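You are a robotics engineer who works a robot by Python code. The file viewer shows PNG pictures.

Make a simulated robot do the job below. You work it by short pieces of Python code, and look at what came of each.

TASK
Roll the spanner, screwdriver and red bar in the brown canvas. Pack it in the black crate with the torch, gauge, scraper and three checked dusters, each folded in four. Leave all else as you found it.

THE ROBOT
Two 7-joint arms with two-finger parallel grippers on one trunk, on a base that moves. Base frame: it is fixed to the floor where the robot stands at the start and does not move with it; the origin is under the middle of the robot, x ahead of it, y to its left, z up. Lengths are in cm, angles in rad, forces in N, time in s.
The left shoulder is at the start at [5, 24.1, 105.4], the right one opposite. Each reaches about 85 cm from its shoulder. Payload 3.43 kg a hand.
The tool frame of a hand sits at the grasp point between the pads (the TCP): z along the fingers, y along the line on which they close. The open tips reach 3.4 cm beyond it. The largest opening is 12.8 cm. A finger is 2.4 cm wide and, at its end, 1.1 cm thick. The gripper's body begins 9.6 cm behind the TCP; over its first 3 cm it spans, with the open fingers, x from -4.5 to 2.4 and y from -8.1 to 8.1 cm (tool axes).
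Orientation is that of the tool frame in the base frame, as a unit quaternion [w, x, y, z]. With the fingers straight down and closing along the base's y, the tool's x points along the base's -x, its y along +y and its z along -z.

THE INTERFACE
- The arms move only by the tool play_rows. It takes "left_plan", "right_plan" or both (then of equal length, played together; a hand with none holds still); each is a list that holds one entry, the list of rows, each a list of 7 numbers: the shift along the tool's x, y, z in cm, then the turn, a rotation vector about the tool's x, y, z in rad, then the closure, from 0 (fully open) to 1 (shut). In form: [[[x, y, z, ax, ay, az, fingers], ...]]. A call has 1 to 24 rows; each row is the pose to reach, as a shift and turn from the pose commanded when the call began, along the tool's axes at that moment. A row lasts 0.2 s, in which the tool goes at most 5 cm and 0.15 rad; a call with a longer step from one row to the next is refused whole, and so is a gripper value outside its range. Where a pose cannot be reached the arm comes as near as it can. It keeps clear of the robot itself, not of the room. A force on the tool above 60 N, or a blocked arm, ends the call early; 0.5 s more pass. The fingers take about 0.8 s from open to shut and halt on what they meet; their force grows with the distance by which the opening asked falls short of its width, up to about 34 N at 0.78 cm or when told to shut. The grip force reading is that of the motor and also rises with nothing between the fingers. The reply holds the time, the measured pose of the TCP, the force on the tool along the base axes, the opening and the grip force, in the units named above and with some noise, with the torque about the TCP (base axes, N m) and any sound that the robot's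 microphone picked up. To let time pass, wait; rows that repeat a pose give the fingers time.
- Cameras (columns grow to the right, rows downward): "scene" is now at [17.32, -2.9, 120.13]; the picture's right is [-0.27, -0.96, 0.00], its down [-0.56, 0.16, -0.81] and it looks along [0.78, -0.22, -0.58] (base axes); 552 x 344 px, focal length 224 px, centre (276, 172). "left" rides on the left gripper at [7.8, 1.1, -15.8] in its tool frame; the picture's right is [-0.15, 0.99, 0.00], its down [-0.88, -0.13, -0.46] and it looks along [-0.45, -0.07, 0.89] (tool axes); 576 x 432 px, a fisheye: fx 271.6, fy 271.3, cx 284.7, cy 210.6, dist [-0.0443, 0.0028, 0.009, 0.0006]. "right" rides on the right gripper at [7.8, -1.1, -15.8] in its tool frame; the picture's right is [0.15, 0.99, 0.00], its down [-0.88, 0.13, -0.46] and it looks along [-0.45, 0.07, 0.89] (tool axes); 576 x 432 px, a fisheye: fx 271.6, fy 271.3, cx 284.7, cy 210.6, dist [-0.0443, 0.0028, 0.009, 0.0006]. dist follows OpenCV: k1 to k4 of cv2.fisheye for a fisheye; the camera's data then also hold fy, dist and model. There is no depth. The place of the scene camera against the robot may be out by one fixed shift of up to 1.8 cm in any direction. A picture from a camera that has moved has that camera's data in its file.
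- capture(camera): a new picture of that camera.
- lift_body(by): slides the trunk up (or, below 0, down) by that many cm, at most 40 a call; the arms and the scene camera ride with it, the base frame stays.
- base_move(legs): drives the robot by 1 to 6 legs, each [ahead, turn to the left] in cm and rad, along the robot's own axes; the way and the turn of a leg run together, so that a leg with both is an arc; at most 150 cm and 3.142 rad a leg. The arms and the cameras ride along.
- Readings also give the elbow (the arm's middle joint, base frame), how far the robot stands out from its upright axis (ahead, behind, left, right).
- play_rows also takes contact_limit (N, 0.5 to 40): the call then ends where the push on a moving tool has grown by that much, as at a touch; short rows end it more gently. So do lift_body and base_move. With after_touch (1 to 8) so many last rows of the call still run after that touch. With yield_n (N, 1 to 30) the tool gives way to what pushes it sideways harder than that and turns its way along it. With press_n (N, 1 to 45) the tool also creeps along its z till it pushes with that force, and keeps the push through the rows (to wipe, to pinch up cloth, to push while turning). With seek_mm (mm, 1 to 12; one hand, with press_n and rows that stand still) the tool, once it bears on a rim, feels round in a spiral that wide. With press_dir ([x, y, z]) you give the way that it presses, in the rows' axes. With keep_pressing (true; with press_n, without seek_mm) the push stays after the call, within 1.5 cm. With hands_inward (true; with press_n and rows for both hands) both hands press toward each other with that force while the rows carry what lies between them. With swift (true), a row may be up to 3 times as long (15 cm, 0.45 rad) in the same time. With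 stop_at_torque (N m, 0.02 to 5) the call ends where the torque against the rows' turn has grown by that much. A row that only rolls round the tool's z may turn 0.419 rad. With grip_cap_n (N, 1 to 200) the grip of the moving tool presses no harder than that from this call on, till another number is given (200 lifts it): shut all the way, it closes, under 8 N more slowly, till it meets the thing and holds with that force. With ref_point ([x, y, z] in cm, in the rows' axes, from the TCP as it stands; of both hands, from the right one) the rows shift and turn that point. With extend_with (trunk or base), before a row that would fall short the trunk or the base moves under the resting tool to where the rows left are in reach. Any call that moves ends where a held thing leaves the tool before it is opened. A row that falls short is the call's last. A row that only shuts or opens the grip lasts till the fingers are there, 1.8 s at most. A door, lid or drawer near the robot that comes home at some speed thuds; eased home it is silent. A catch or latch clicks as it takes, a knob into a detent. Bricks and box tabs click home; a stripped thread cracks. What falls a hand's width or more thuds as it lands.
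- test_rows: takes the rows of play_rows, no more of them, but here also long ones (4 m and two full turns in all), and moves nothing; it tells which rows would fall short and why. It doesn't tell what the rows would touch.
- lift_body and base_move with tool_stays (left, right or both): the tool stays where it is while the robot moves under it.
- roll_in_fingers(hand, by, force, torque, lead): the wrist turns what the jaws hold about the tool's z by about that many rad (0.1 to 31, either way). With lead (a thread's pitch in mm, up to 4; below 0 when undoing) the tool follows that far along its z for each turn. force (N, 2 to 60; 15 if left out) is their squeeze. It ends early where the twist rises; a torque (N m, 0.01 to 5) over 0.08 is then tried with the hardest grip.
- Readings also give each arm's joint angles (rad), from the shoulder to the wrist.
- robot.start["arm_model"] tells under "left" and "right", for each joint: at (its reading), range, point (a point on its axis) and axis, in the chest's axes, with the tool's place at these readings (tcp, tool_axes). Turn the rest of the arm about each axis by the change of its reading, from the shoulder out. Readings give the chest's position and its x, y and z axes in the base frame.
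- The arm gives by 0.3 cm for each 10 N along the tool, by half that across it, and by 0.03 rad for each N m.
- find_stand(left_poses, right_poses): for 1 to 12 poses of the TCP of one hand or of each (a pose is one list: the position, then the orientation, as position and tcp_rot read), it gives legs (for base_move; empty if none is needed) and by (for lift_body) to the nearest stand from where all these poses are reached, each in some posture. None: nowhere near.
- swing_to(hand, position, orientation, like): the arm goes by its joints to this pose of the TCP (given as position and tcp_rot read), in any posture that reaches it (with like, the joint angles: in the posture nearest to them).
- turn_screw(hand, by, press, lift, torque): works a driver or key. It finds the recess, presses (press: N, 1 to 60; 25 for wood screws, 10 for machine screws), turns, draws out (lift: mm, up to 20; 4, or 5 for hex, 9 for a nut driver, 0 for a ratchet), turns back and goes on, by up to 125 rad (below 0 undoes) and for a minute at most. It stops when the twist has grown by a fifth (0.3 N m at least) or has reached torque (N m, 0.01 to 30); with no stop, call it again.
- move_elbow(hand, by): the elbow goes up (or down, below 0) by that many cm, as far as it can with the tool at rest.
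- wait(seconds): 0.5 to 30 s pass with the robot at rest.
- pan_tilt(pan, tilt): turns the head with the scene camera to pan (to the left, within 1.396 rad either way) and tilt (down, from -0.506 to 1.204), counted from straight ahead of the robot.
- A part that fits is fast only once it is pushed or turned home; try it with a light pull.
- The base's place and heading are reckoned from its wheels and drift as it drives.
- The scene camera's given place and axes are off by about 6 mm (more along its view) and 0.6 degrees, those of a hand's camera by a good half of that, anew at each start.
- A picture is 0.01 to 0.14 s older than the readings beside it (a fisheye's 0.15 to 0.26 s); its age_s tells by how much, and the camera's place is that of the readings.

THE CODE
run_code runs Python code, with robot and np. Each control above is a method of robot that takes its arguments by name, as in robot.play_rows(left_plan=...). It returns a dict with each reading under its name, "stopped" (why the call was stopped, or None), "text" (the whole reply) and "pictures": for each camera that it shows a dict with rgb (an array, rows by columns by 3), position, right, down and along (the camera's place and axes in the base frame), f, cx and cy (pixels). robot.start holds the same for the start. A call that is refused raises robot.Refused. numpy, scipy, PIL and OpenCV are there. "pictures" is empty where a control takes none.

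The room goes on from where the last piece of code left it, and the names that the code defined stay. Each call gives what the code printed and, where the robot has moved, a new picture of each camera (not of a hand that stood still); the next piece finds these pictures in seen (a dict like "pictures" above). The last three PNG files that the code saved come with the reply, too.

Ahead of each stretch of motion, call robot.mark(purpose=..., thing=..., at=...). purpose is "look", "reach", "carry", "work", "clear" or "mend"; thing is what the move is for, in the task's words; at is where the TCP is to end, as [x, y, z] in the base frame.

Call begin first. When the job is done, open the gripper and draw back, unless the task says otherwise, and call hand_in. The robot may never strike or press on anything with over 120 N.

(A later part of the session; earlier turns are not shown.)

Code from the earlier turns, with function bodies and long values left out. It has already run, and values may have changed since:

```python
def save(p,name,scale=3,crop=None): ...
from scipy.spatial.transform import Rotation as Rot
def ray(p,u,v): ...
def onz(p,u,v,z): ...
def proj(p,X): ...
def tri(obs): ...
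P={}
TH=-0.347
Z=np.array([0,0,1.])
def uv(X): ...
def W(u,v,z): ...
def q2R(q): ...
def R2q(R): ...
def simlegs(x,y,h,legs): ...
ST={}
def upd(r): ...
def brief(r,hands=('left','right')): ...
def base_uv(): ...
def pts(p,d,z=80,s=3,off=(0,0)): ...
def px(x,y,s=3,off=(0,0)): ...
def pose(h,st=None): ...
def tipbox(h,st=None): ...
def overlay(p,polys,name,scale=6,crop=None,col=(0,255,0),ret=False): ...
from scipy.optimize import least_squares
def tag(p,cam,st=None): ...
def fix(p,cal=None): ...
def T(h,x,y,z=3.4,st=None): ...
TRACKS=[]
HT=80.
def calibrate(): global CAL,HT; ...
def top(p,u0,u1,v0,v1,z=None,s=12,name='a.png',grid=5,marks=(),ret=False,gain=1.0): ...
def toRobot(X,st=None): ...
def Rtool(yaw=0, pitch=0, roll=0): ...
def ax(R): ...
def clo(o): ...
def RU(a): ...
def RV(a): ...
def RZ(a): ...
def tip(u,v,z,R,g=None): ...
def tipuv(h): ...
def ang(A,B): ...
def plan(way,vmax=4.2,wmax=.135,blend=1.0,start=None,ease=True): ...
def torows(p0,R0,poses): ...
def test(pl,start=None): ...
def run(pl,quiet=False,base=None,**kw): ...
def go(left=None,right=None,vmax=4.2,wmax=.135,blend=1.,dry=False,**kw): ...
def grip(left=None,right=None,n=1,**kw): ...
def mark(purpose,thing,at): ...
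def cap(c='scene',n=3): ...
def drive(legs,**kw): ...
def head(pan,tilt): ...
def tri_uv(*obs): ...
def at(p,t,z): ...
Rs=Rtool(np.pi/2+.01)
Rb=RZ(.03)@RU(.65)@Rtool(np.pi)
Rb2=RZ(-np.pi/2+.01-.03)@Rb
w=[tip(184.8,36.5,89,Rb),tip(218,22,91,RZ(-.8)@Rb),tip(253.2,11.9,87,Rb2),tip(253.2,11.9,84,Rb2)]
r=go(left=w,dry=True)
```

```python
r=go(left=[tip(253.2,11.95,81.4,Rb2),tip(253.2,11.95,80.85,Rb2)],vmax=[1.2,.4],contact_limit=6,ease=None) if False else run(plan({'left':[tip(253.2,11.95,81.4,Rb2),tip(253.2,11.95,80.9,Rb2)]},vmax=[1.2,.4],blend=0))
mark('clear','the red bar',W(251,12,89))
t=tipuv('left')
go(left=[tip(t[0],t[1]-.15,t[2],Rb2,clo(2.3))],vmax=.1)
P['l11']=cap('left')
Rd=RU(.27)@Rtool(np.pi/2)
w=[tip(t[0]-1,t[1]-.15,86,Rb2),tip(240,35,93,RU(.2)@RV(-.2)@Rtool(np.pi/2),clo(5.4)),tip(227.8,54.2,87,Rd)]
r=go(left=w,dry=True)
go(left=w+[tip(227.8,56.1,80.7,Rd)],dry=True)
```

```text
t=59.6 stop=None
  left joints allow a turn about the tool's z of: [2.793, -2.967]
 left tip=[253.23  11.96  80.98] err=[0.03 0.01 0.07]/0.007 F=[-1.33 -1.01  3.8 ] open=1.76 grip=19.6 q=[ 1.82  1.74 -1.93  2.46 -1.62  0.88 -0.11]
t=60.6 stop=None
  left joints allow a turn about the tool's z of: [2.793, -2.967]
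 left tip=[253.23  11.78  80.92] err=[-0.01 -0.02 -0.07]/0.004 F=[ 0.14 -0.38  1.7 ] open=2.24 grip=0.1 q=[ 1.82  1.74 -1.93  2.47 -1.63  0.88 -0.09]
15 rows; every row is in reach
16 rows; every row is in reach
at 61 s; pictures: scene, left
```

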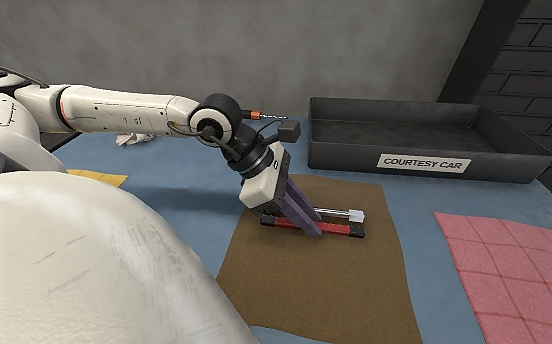

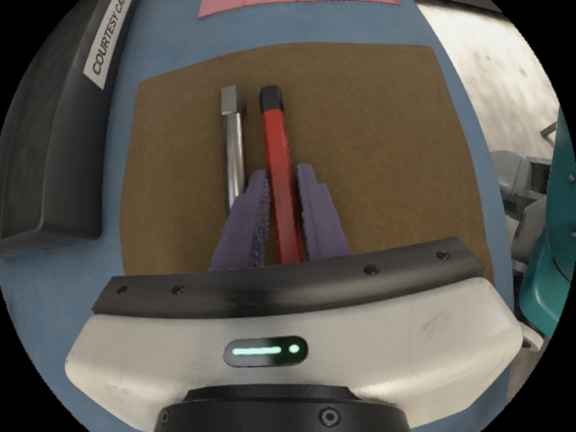

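```python
mark('reach','the screwdriver',W(227.8,55.2,84))
w=[tip(t[0]-1,t[1]-.15,87,Rb2,clo(2.3)),tip(240,35,93,RU(.2)@RV(-.2)@Rtool(np.pi/2),clo(5.4)),tip(227.8,54.2,87,Rd)]
go(left=w,vmax=[2.5,4.2,4.2],blend=.7)
P['l12']=l12=cap('left');P['s12']=cap('scene');top(l12,216,250,44,64,s=34,z=HT+1.6,grid=2)
save(P['s12'],'b.png',8,(235,170,405,260))
```

```text
t=64.4 stop=None
  left joints allow a turn about the tool's z of: [1.571, -4.189]
 left tip=[227.56  54.11  87.02] err=[-0.24 -0.07  0.02]/0.009 F=[ 0.89 -0.1   0.6 ] open=5.24 grip=0.1 q=[ 1.84  1.12 -1.73  0.63 -1.63  1.45 -1.32]
at 64 s; pictures: scene, left, a.png, b.png
```

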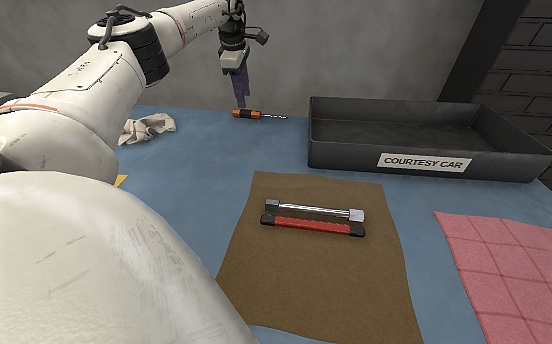

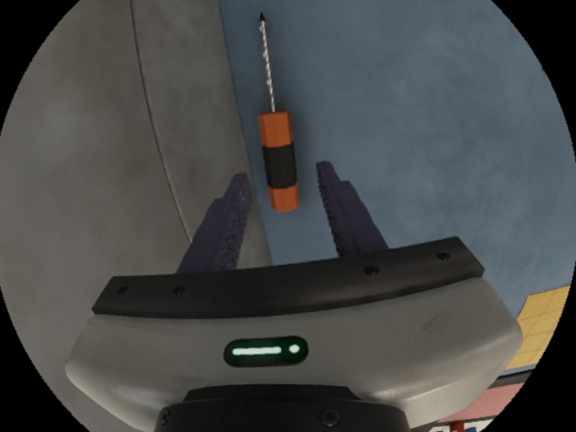

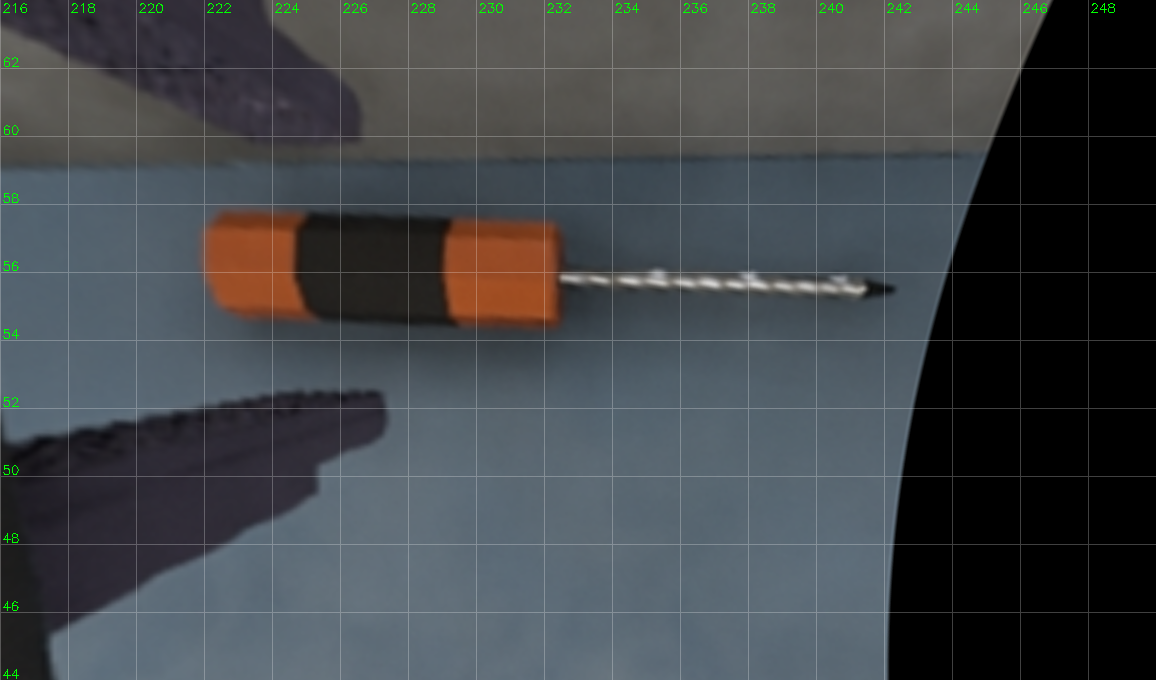

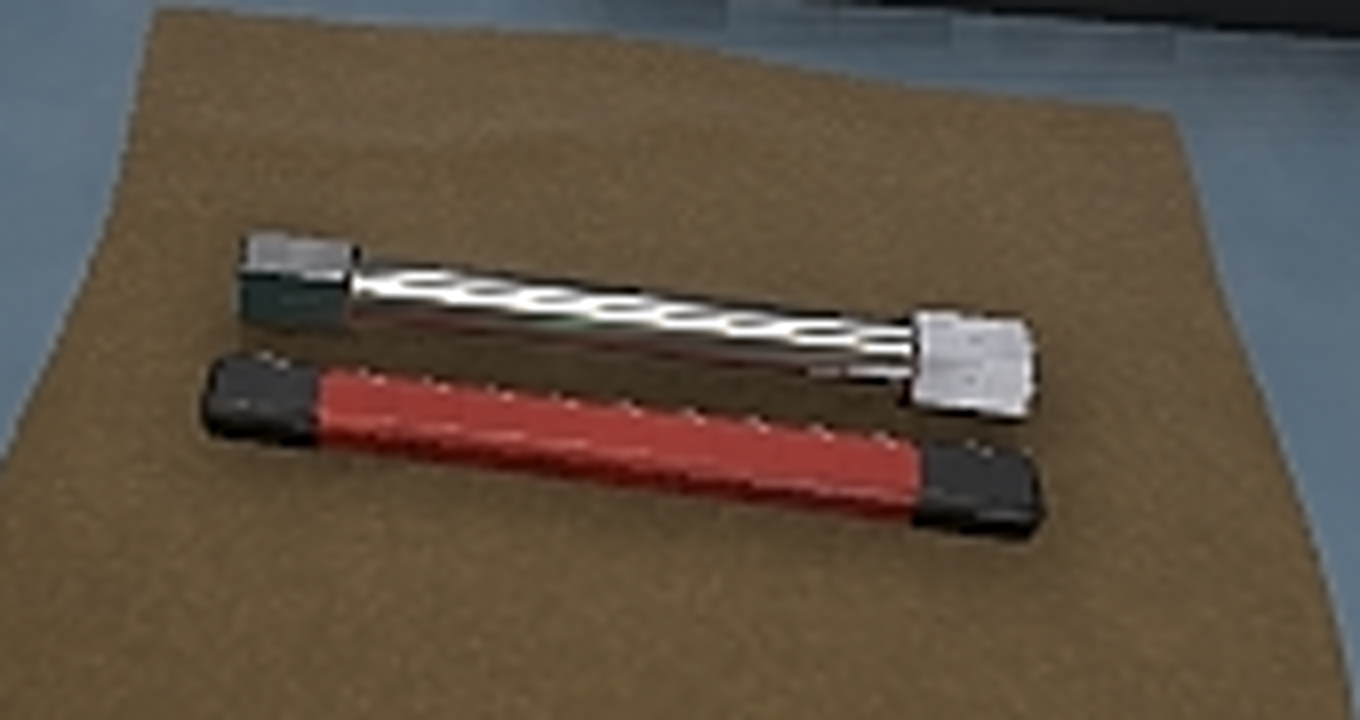

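```python
Rd=RZ(-.03)@RU(.27)@Rtool(np.pi/2)
w=[tip(228.4,55.85,82,Rd,clo(4.7))]
go(left=w+[tip(228.4,56.1,80.4,Rd)],dry=True)
go(left=[tip(228.3,55.4,84,Rd,clo(4.9))]+w,vmax=2.5,blend=.5)
r=go(left=[tip(228.4,56.15,80.3,Rd)],vmax=.3,contact_limit=5)
p,R=pose('left');print('lowest corner',uv(T('left',0,ST['left_opening']/2+1.1)))
P['l13']=cap('left')
```

```text
4 rows; every row is in reach
t=66.0 stop=None
  left joints allow a turn about the tool's z of: [1.571, -4.363]
 left tip=[228.42  55.89  81.97] err=[ 0.03  0.03 -0.04]/0.006 F=[ 0.05 -0.73 -0.7 ] open=4.64 grip=0.1 q=[ 1.68  1.03 -1.7   0.45 -1.55  1.33 -1.43]
t=68.0 stop=stopped in row 7 (left hand): the force on the tool changed by as much as was asked; the commanded pose now lies on the row's line, as far along as the tool got
  left joints allow a turn about the tool's z of: [1.571, -4.363]
  stopped in row 7 (left hand): the force on the tool changed by as much as was asked; the commanded pose now lies on the row's line, as far along as the tool got
 left tip=[228.44  56.    80.93] err=[ 0.05 -0.16  0.62]/0.005 F=[-1.23 -0.13  2.9 ] open=4.64 grip=0.0 q=[ 1.65  1.02 -1.7   0.43 -1.54  1.32 -1.43]
lowest corner [228.35  52.71  80.  ]
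at 68 s; pictures: scene, left
```

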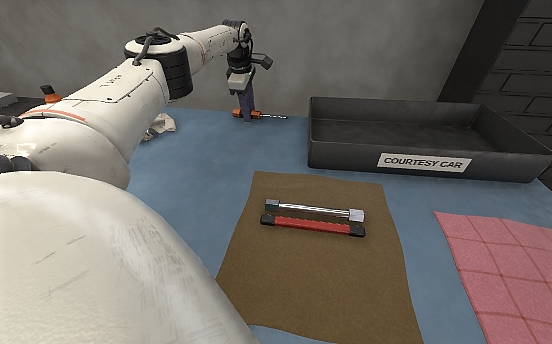

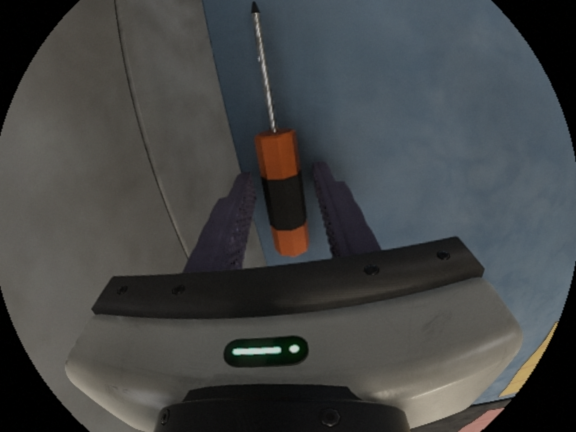

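```python
HPRIOR=(80.0,.05);HT=80.0
p,R=pose('left')
run({'left':[(p-.05*Z,R,clo(3.9)),(p-.12*Z,R,clo(3.2)),(p-.17*Z,R,1),(p-.17*Z,R,1),(p-.17*Z,R,1),(p-.17*Z,R,1),(p-.17*Z,R,1)]})
P['l14']=cap('left');save(P['l14'],'a.png',5,(190,0,380,270))
```

```text
t=70.1 stop=None
  left_mean force: [-0.79, -1.5, 3.08]
  right_mean force: [1.44, 0.78, 0.37]
  left joints allow a turn about the tool's z of: [1.571, -4.363]
 left tip=[228.48  56.04  80.78] err=[0.02 0.04 0.02]/0.006 F=[-0.05 -1.61  3.  ] open=2.88 grip=20.7 q=[ 1.65  1.02 -1.69  0.43 -1.53  1.31 -1.44]
at 70 s; pictures: scene, left, a.png
```

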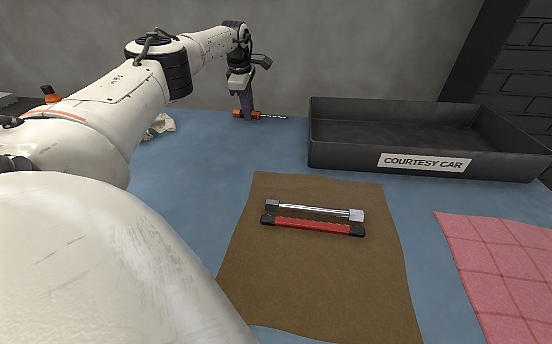

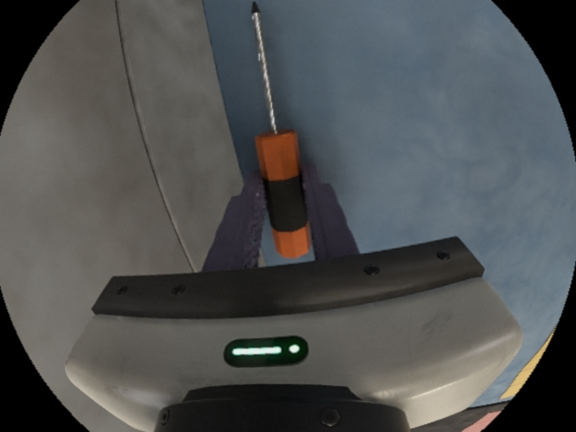

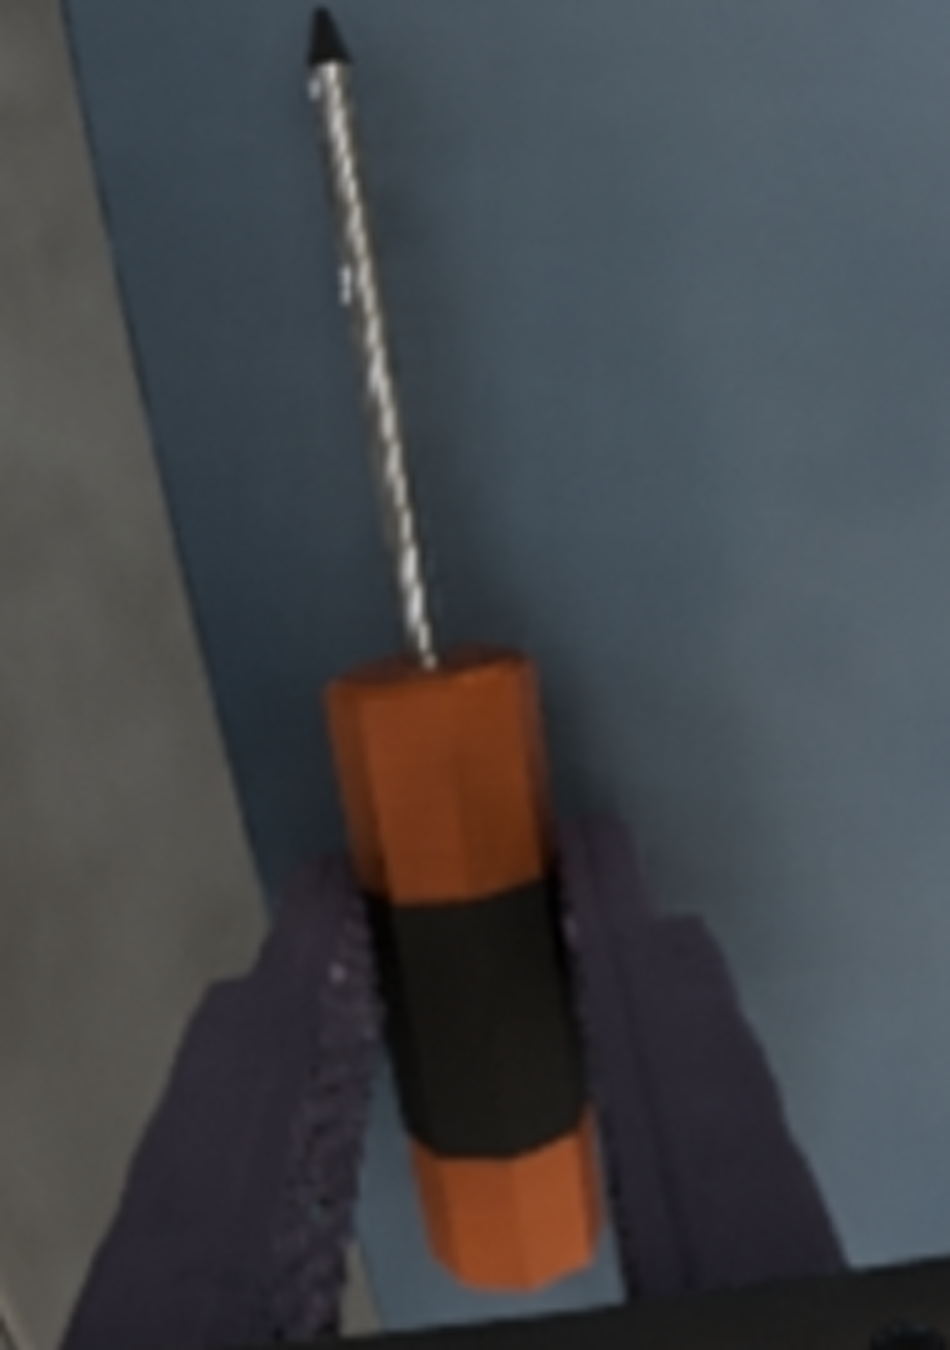

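```python
mark('carry','the screwdriver',W(248.9,13.4,86))
Rs=Rtool(np.pi/2+.01)
go(left=[tip(228.4,53.5,85.5,Rd),tip(233,26,88,Rs),tip(248.9,13.4,87,Rs),tip(248.9,13.4,83.8,Rs)],vmax=[3,4.2,4.2,2],blend=.8)
P['l15']=cap('left');top(P['l15'],238,272,2,30,s=28,z=HT+1.2,grid=2)
save(cap('scene'),'b.png',8,(235,170,405,260))
```

```text
t=73.8 stop=None
  left joints allow a turn about the tool's z of: [3.142, -2.793]
 left tip=[248.87  13.34  83.79] err=[-0.02 -0.07 -0.01]/0.004 F=[ 0.59 -0.74 -0.5 ] open=2.88 grip=19.6 q=[ 1.86  1.23 -1.69  2.22 -1.4   1.64  0.18]
at 74 s; pictures: scene, left, a.png, b.png
```

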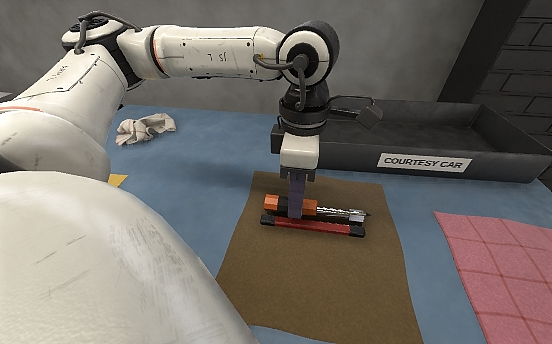

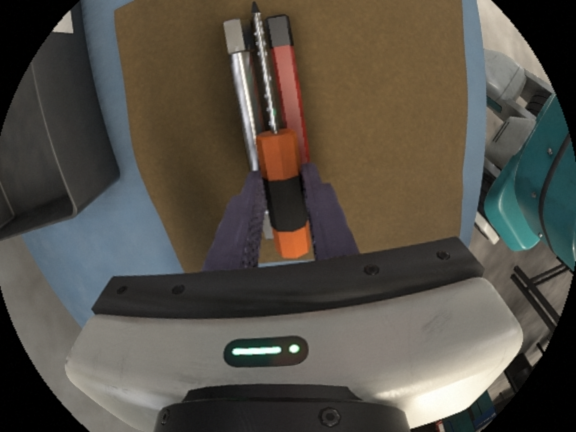

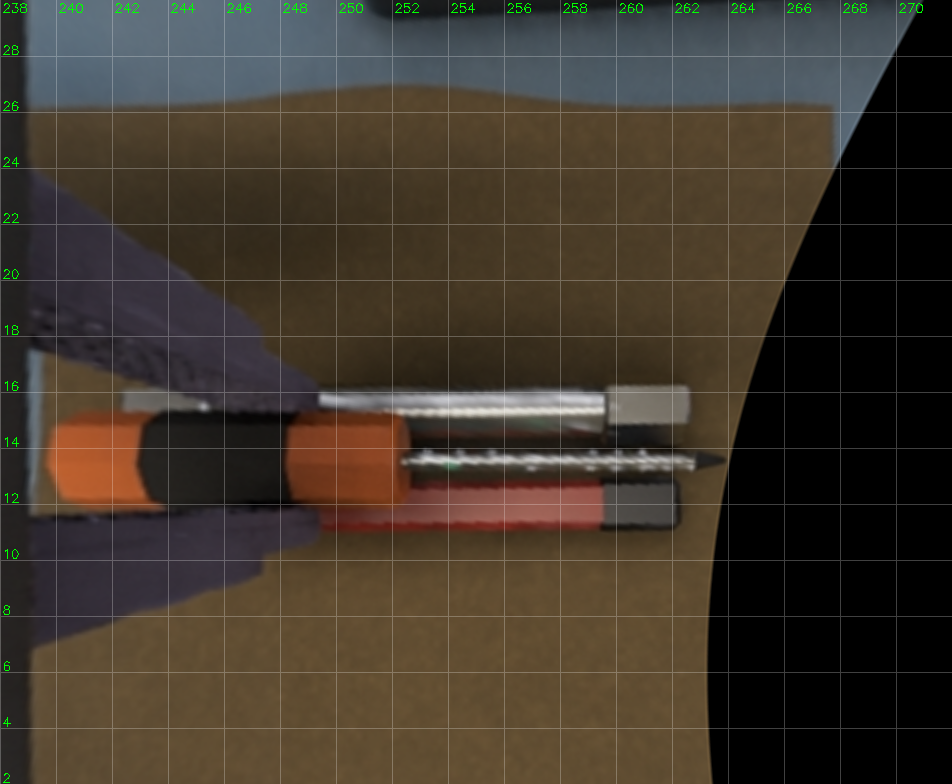

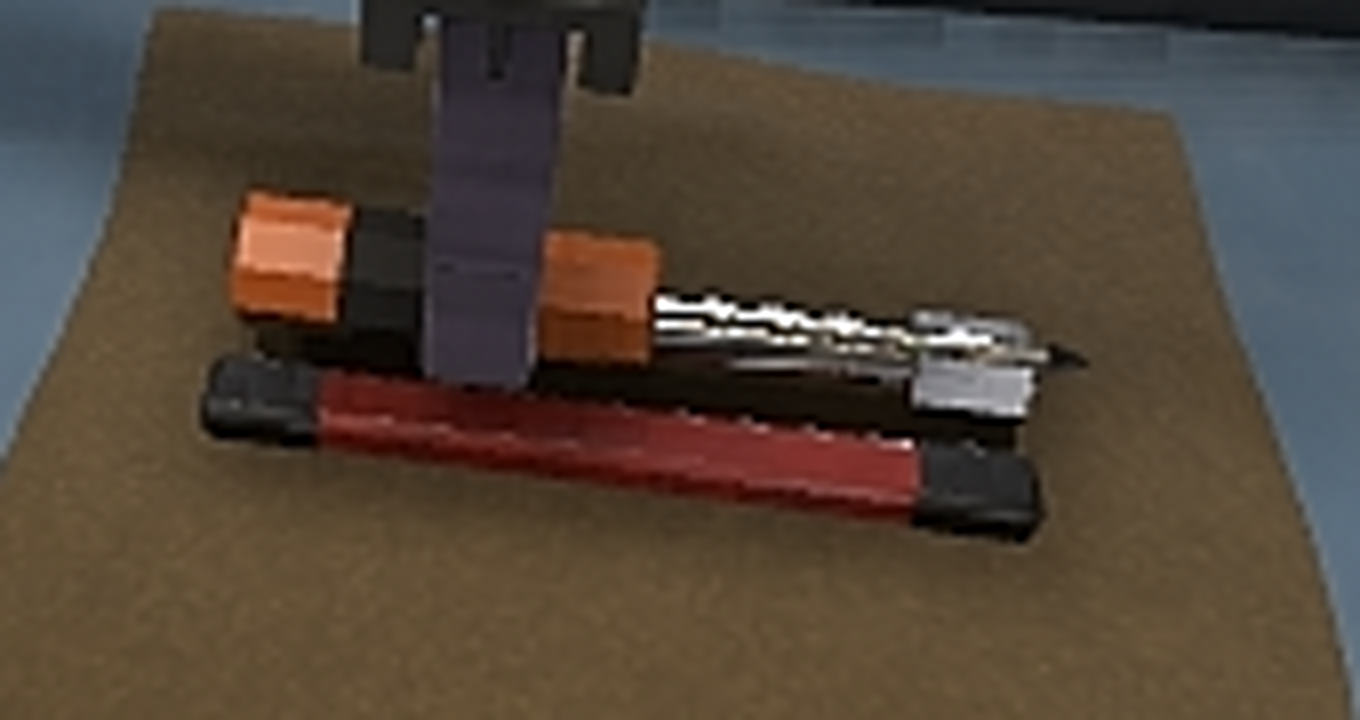

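```python
r=go(left=[tip(248.8,13.25,82.35,Rs)],vmax=.3,contact_limit=5)
mark('clear','the screwdriver',W(248.9,13.4,95))
grip(left=clo(4.2))
P['l16']=cap('left');top(P['l16'],238,272,2,30,s=28,z=HT+1.2,grid=2)
save(cap('scene'),'b.png',8,(235,170,405,260))
```

```text
t=75.5 stop=None
  left joints allow a turn about the tool's z of: [3.142, -2.793]
 left tip=[248.81  13.32  82.3 ] err=[ 0.01  0.09 -0.05]/0.007 F=[ 0.27 -0.75 -0.1 ] open=2.88 grip=20.0 q=[ 1.83  1.24 -1.7   2.23 -1.43  1.61  0.18]
t=76.3 stop=None
  left_mean force: [0.18, -0.6, 0.58]
  right_mean force: [1.62, 1.26, 0.09]
  left joints allow a turn about the tool's z of: [3.142, -2.793]
 left tip=[248.71  13.3   82.29] err=[-0.1  -0.02 -0.01]/0.000 F=[ 0.51 -0.24  1.2 ] open=4.16 grip=0.0 q=[ 1.82  1.24 -1.7   2.23 -1.43  1.61  0.18]
at 76 s; pictures: scene, left, a.png, b.png
```

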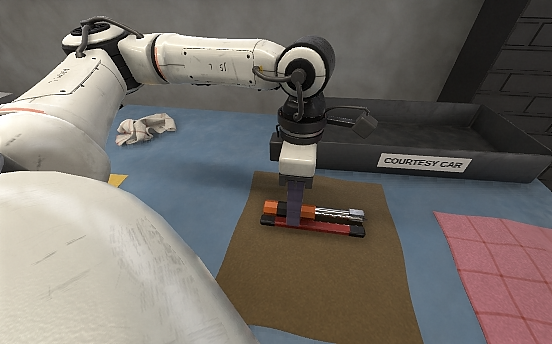

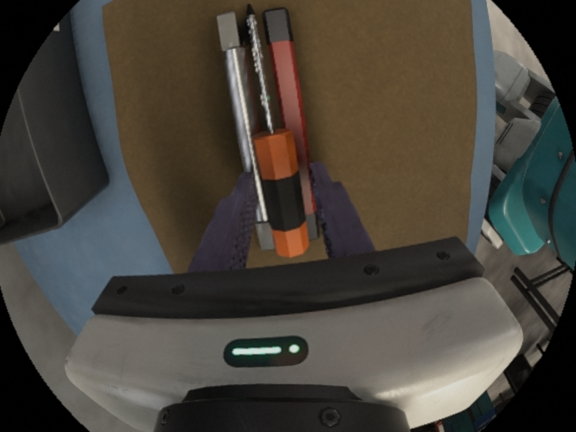

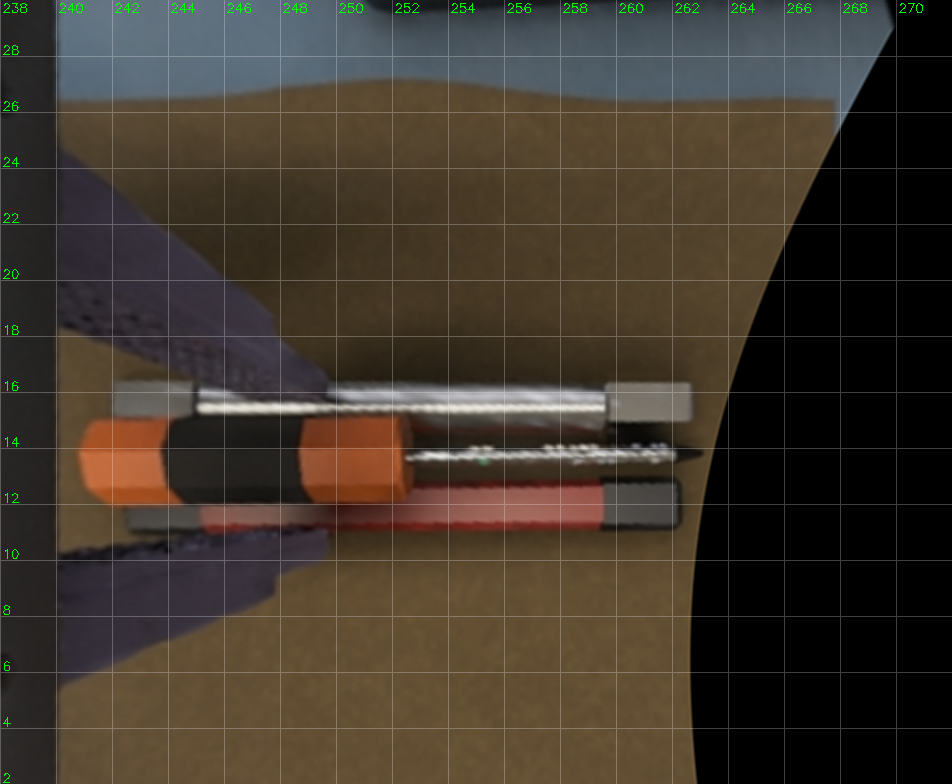

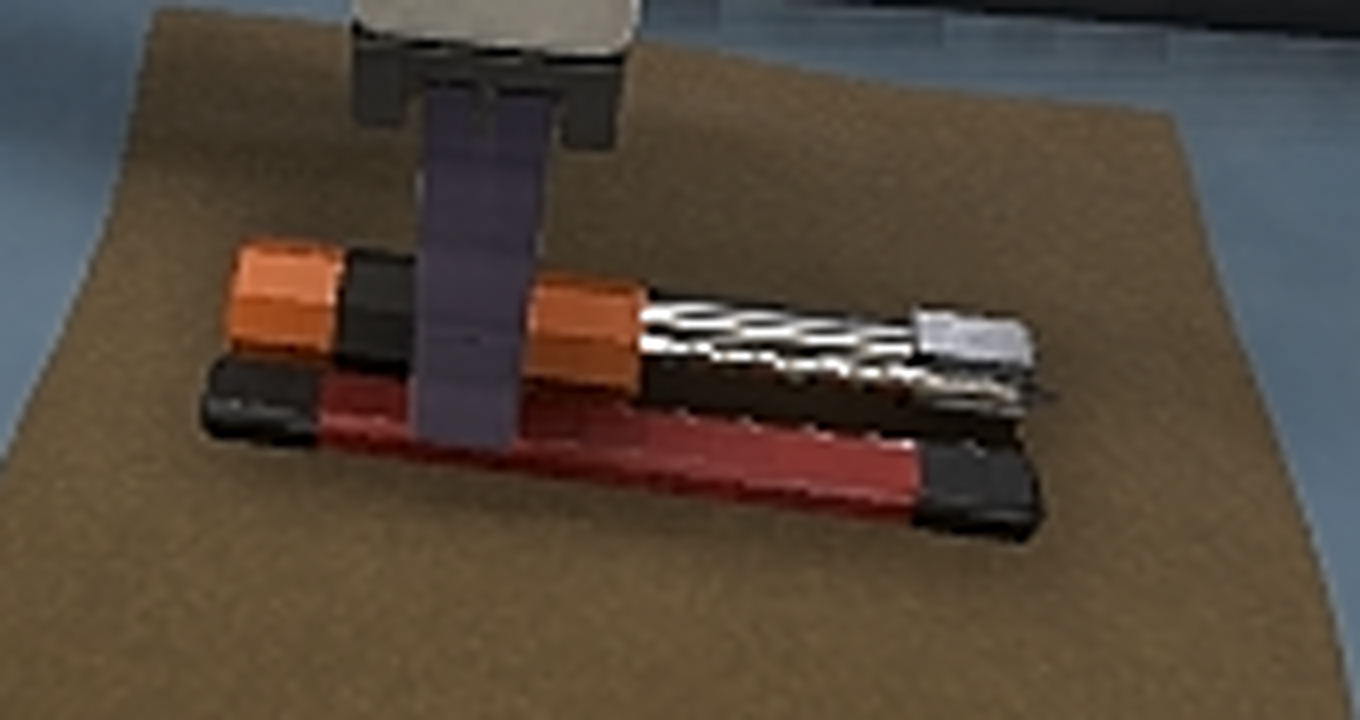

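```python
go(left=[tip(248.7,13.3,88,Rs),tip(248,16,94,Rtool(np.pi/2+.35))],vmax=[2.5,4])
mark('reach','the brown canvas',W(222,9,97.4))
drive([[0,1.5-base_uv()[2]]])
head(0.0,0.85)
P['s17']=s17=cap('scene');top(s17,225,285,-12,36,s=18);save(s17,'b.png',3)
print(tipuv('left'),tipuv('right'),ST['left_joint angles'],ST['right_joint angles'])
```

```text
t=78.2 stop=None
  left joints allow a turn about the tool's z of: [3.491, -2.618]
 left tip=[248.05  16.01  94.11] err=[ 0.05 -0.01  0.11]/0.008 F=[1.1  0.19 0.1 ] open=4.16 grip=0.0 q=[ 2.05  1.18 -1.58  2.03 -1.21  1.88  0.44]
t=80.5 stop=None
base [246.11 -31.48   1.47] [45.0, 28.0, 58.0, 56.0]
[218.57   7.3   94.  ] [284.55   1.56 101.13] [2.049, 1.187, -1.58, 2.03, -1.208, 1.873, 0.433] [-0.182, 2.201, 0.546, 1.819, -0.892, 1.679, -2.62]
at 82 s; pictures: scene, right, left, a.png, b.png
```

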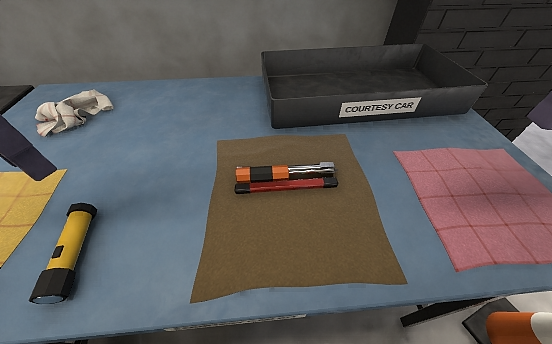

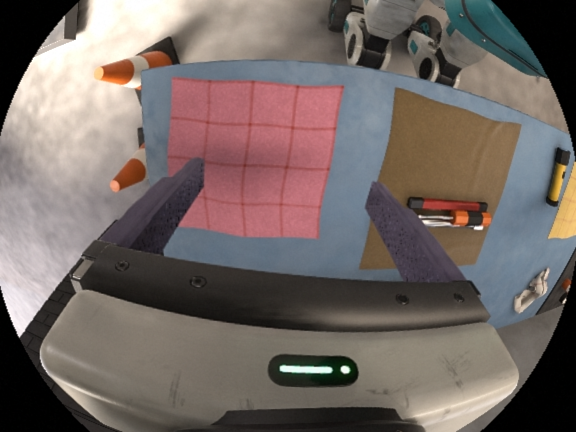

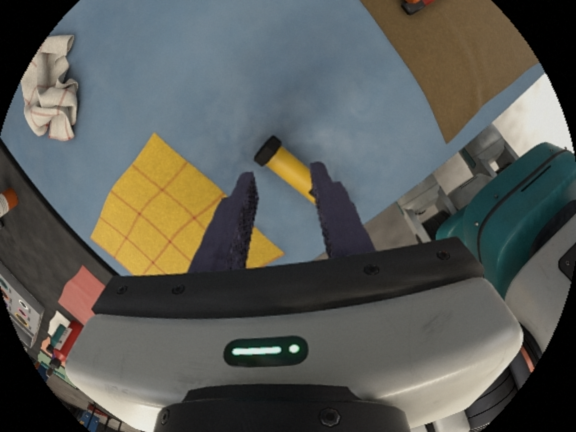

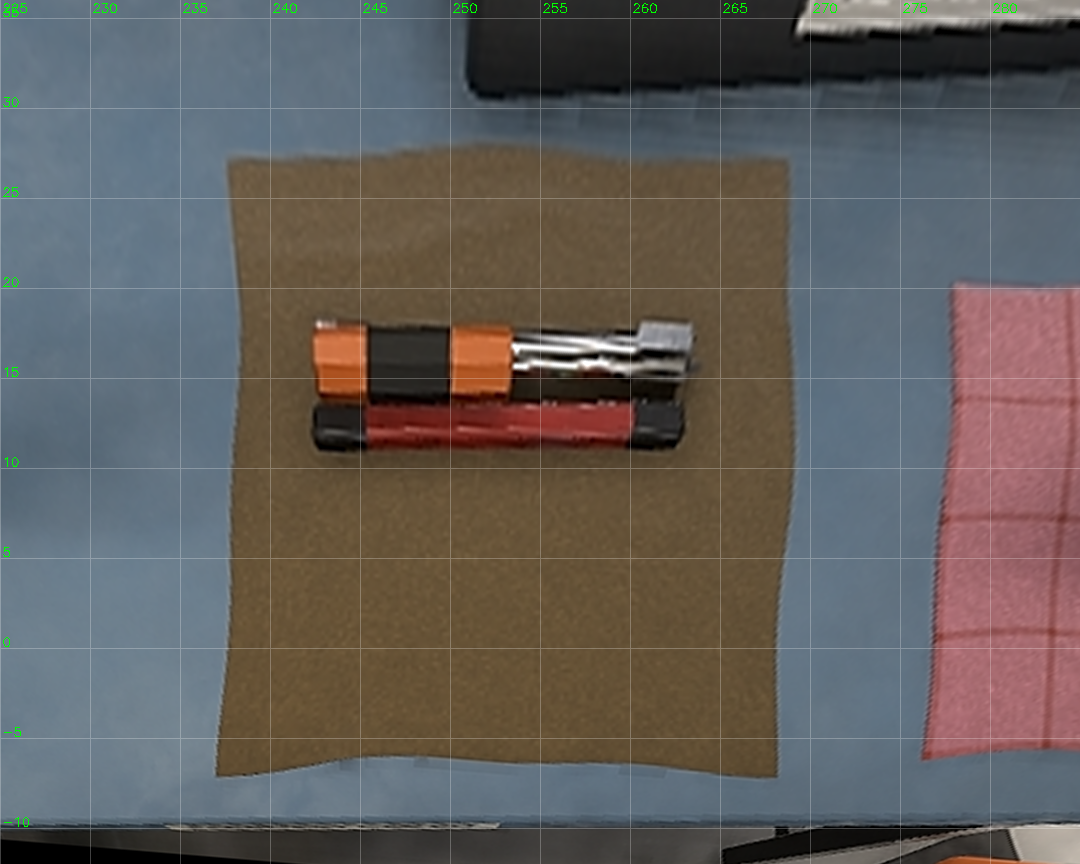

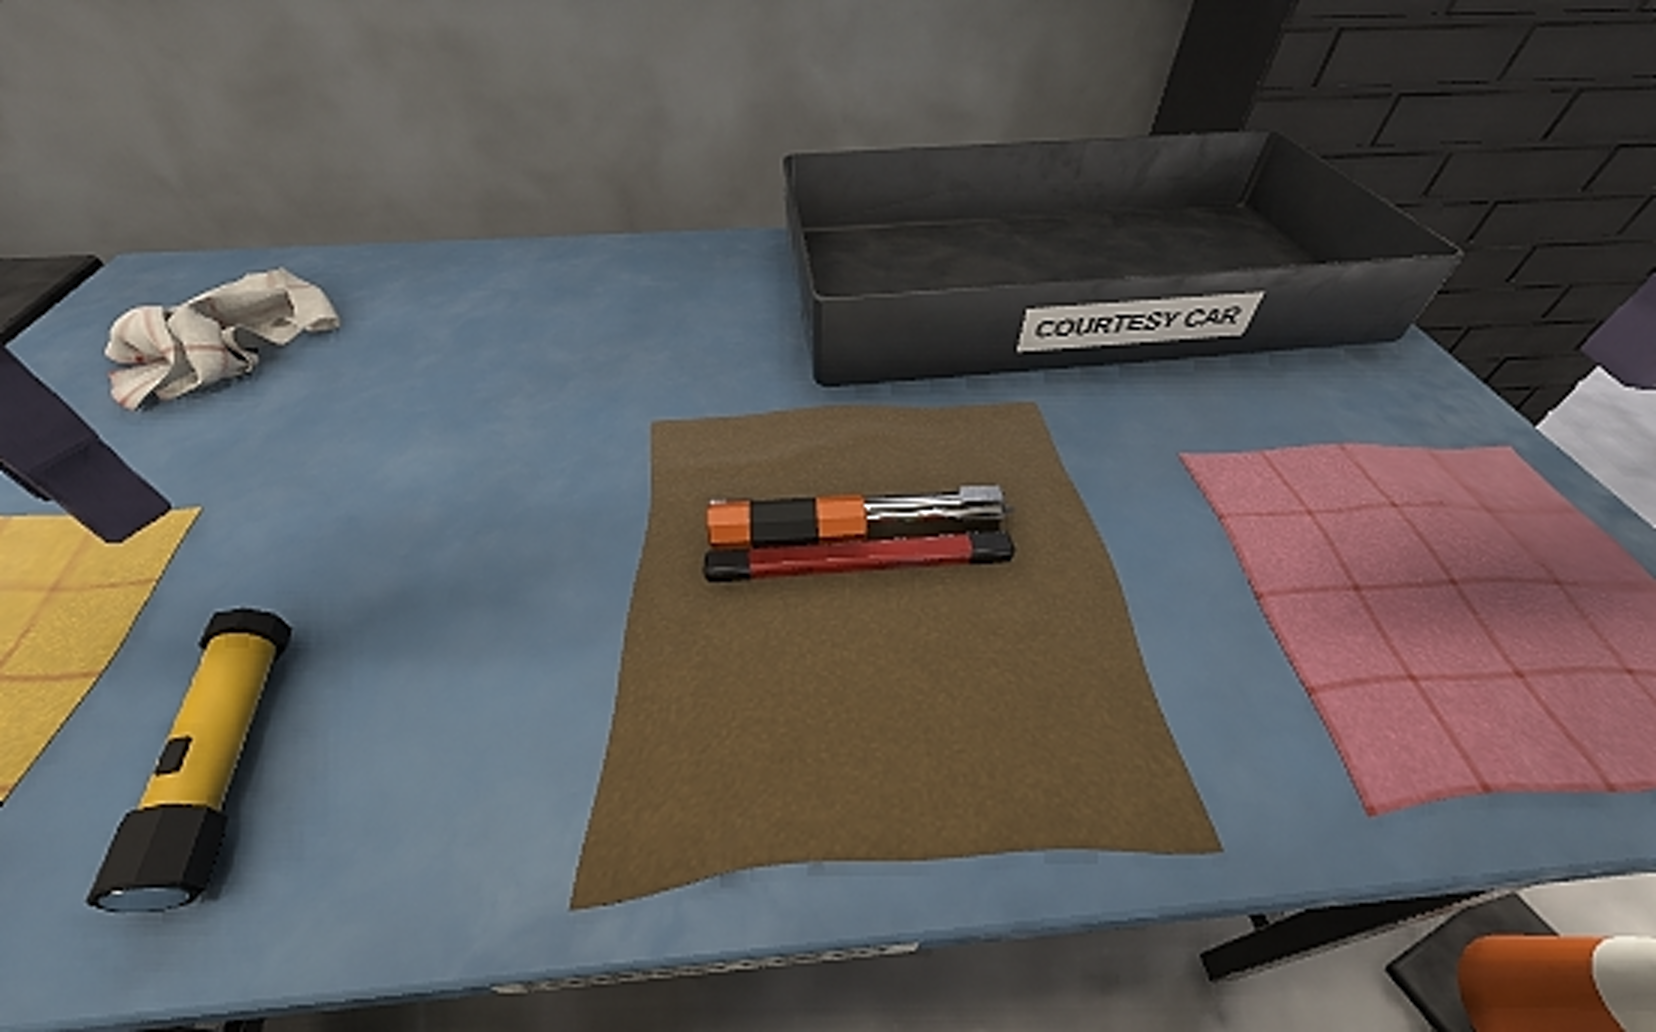

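```python
P['r17']=r17=cap('right');P['l17']=l17=cap('left')
save(r17,'a.png',4,(150,60,576,290));save(l17,'b.png',4,(60,100,476,290))
```

```text
at 82 s; pictures: a.png, b.png
```

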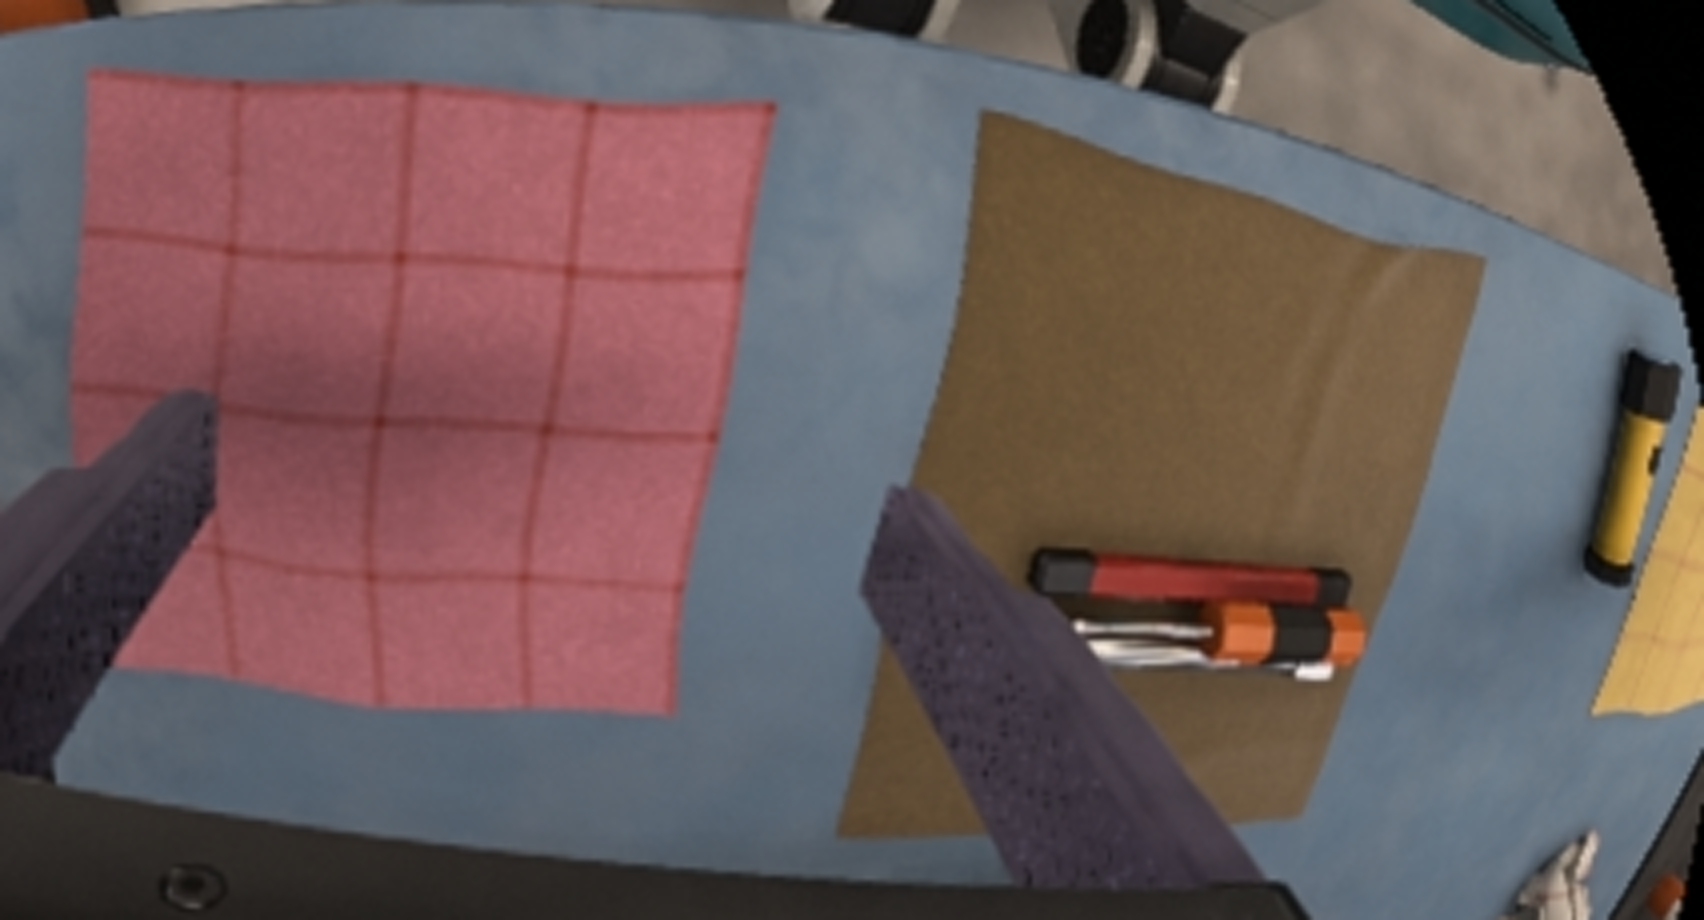

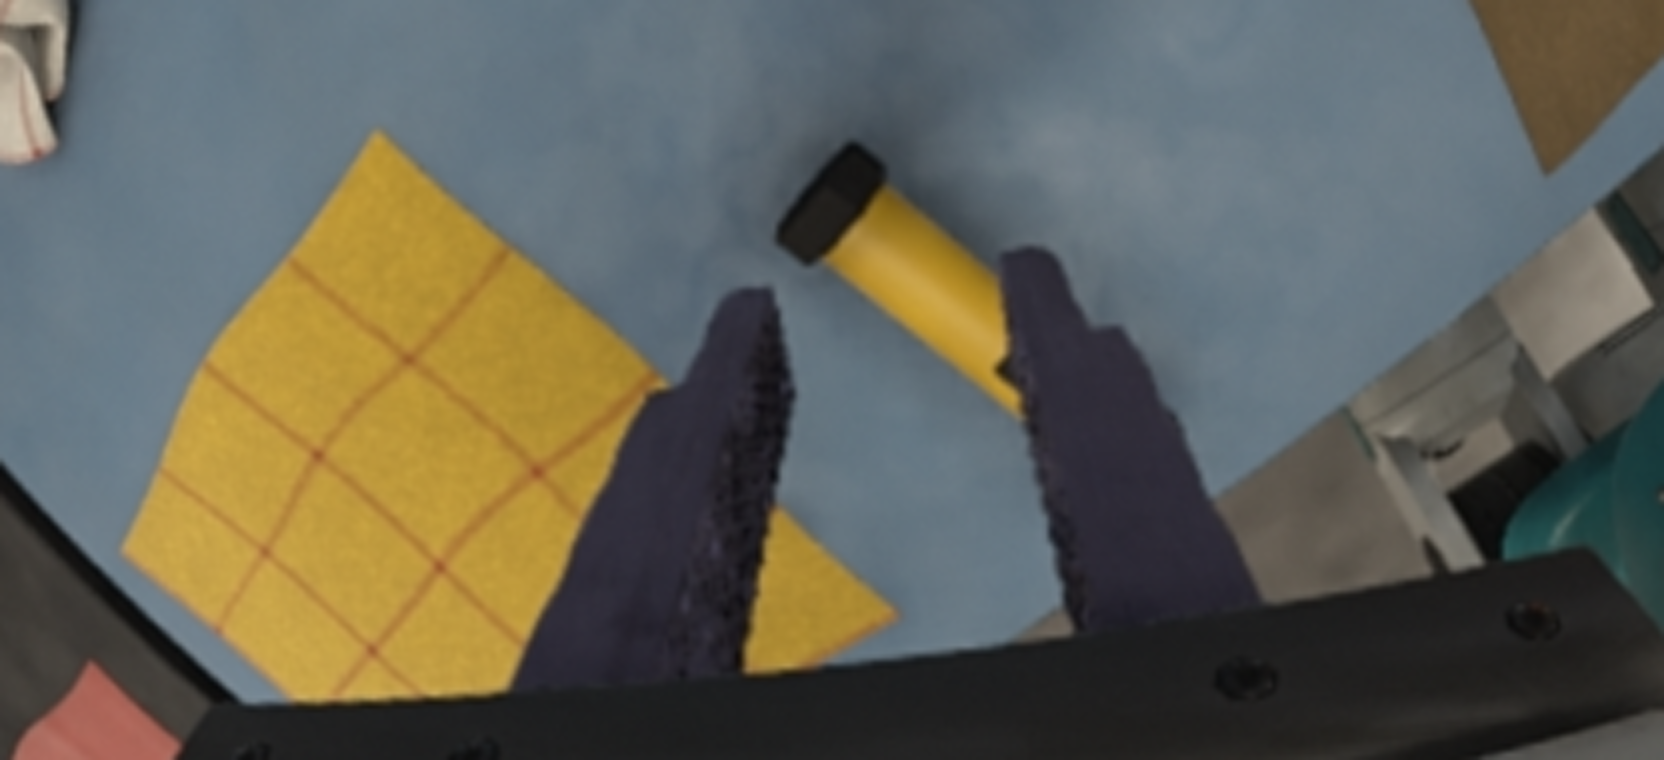

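```python
ro=(150,60);lo=(60,100)
for a,b,c in [((570,911),(1547,176),(1486,256)),((1224,852),None,(980,108)),((1037,402),None,(837,838)),((651,421),None,(1303,817)),((1179,452),None,(676,716)),((1369,816),None,(777,101)),((202,506),(377,126),(1591,715)),((1361,585),None,(548,430)),((1426,674),None,(572,268)),((1456,581),None,(381,423)),((1311,511),None,(526,579))]:
    o=[(s17,px(*a))]
    if b:o.append((l17,px(*b,4,lo)))
    o.append((r17,px(*c,4,ro)))
    TRACKS.append((o,.15))
s=calibrate()
print([at(s17,px(*t),80.15) for t in((651,421),(1037,402),(570,911),(1224,852))])
RL=Rtool(-np.pi/2);RR=Rtool(np.pi/2)
yl=np.pi/2+1.0
wl=[tip(226,14,95,Rtool(3.3)),tip(234,21,94,Rtool(4.1)),tip(242.5,25.3,87,RL,clo(3.6))]
wr=[tip(282,10,100,Rtool(-1.8)),tip(274,19,98,Rtool(-3.5),clo(6)),tip(263.5,25.3,87,RR,clo(3.6))]
r=go(left=wl,right=wr,wmax=.24,dry=True)
```

```text
cost 33.83927813776083 H 79.97592797465009 max 1.9879643603327883
[[ 0.38 -0.44  1.82  0.04 -0.55 -0.98]
 [ 0.22  0.33 -0.13 -0.58 -0.28  0.53]
 [-0.23  0.21  0.49 -0.6  -0.17  0.54]] [-1.14 -0.19 -1.33]
[array([237.65,  27.18,  80.15]), array([268.98,  27.02,  80.15]), array([237.06,  -7.16,  80.15]), array([268.16,  -7.24,  80.15])]
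21 rows; right hand would fall short: row 16, 17, 18, 19, 20, 21 (row 16: joint 1, 2 at its end (1 is at the shoulder); short by 2.3 cm and 0.175 rad; another posture of the arm reaches the last pose; with extend_with the robot looks for a place from which the rows are in reach)
at 82 s; pictures: scene
```

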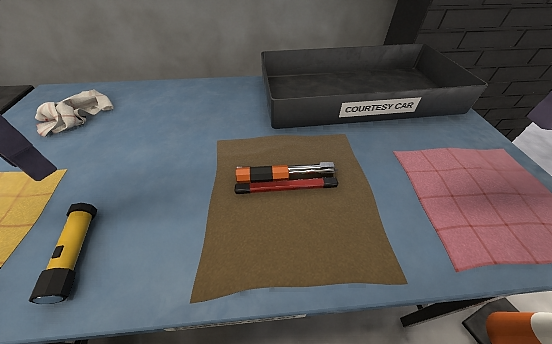

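```python
AM=robot.start['arm_model']
def fk(h,q,allp=False):
    m=AM[h];R=np.eye(3);t=np.zeros(3);pts_=[]
    for i in range(7):
        a=np.array(m['axis'][i]);a/=np.linalg.norm(a);p=np.array(m['point'][i])
        pts_.append(R@p+t)
        Ri=Rot.from_rotvec(a*(q[i]-m['at'][i])).as_matrix()
        t=t+R@(p-Ri@p);R=R@Ri
    P_=R@np.array(m['tcp'])+t;RT=R@np.array(m['tool_axes']).T
    return (P_,RT,np.array(pts_)) if allp else (P_,RT)
def chest(st=None):
    st=st or ST;return np.array(st['chest position']),np.array(st['chest axes']).T
def chest_at(u,v,hd,z=None): return W(u,v,ST['chest position'][2] if z is None else z),RZ(hd+TH)
def fkw(h,q,ch=None):
    c,Rc=ch or chest();p,R,pp=fk(h,q,True);return c+Rc@p,Rc@R,pp@Rc.T+c
def ik(h,p,R,q0,ch=None,w=.02):
    c,Rc=ch or chest();pl=Rc.T@(p-c);Rl=Rc.T@R;rg=np.array(AM[h]['range']);q0=np.clip(q0,rg[:,0]+.03,rg[:,1]-.03)
    def f(q):
        a,B=fk(h,q);return np.concatenate([a-pl,20*Rot.from_matrix(Rl.T@B).as_rotvec(),w*(q-q0)])
    s=least_squares(f,q0,bounds=(rg[:,0]+.02,rg[:,1]-.02));return s.x,np.linalg.norm(s.fun[:6])
for h in('left','right'): print(fkw(h,ST[h+'_joint angles'])[0]-pose(h)[0])
tl=tip(242.5,25.3,87,RL);tr=tip(263.5,25.3,92,RR)
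ql,e=ik('left',tl[0],tl[1],[2.0,1.0,-1.8,1.0,-1.4,1.6,2.]);print(ql,e,uv(fkw('left',ql)[2][3]))
best=[]
for s3_ in(-1.8,1.8):
  for s5 in(-1.4,1.4):
    for s6 in(-1.6,1.6):
      for s7 in(-2,2):
        q,e=ik('right',tr[0],tr[1],[2.0,1.0,s3_,1.0,s5,s6,s7])
        if e<.05: print(q,round(e,3),uv(fkw('right',q)[2][3]))
```

```text
[ 0.    0.   -0.01]
[-0.02  0.   -0.  ]
[ 1.84  0.24 -1.77  1.09 -1.28  1.58  2.49] 1.6277757826357894e-05 [219.86   5.56 113.05]
[ 1.61  0.18 -1.08  0.92  1.29 -1.99 -0.98] 0.0 [277.38   1.29 107.38]
[ 1.9   0.23 -1.73  0.92 -1.26  1.69  2.16] 0.0 [278.43  -0.44 114.7 ]
[ 1.86  0.23 -1.65  0.92  1.8  -1.73 -0.97] 0.0 [278.58  -0.18 113.76]
[ 2.2   0.03 -2.55  0.92 -0.5   1.41  1.92] 0.0 [272.93  -3.07 122.2 ]
at 82 s; pictures: none, as the robot has not moved
```

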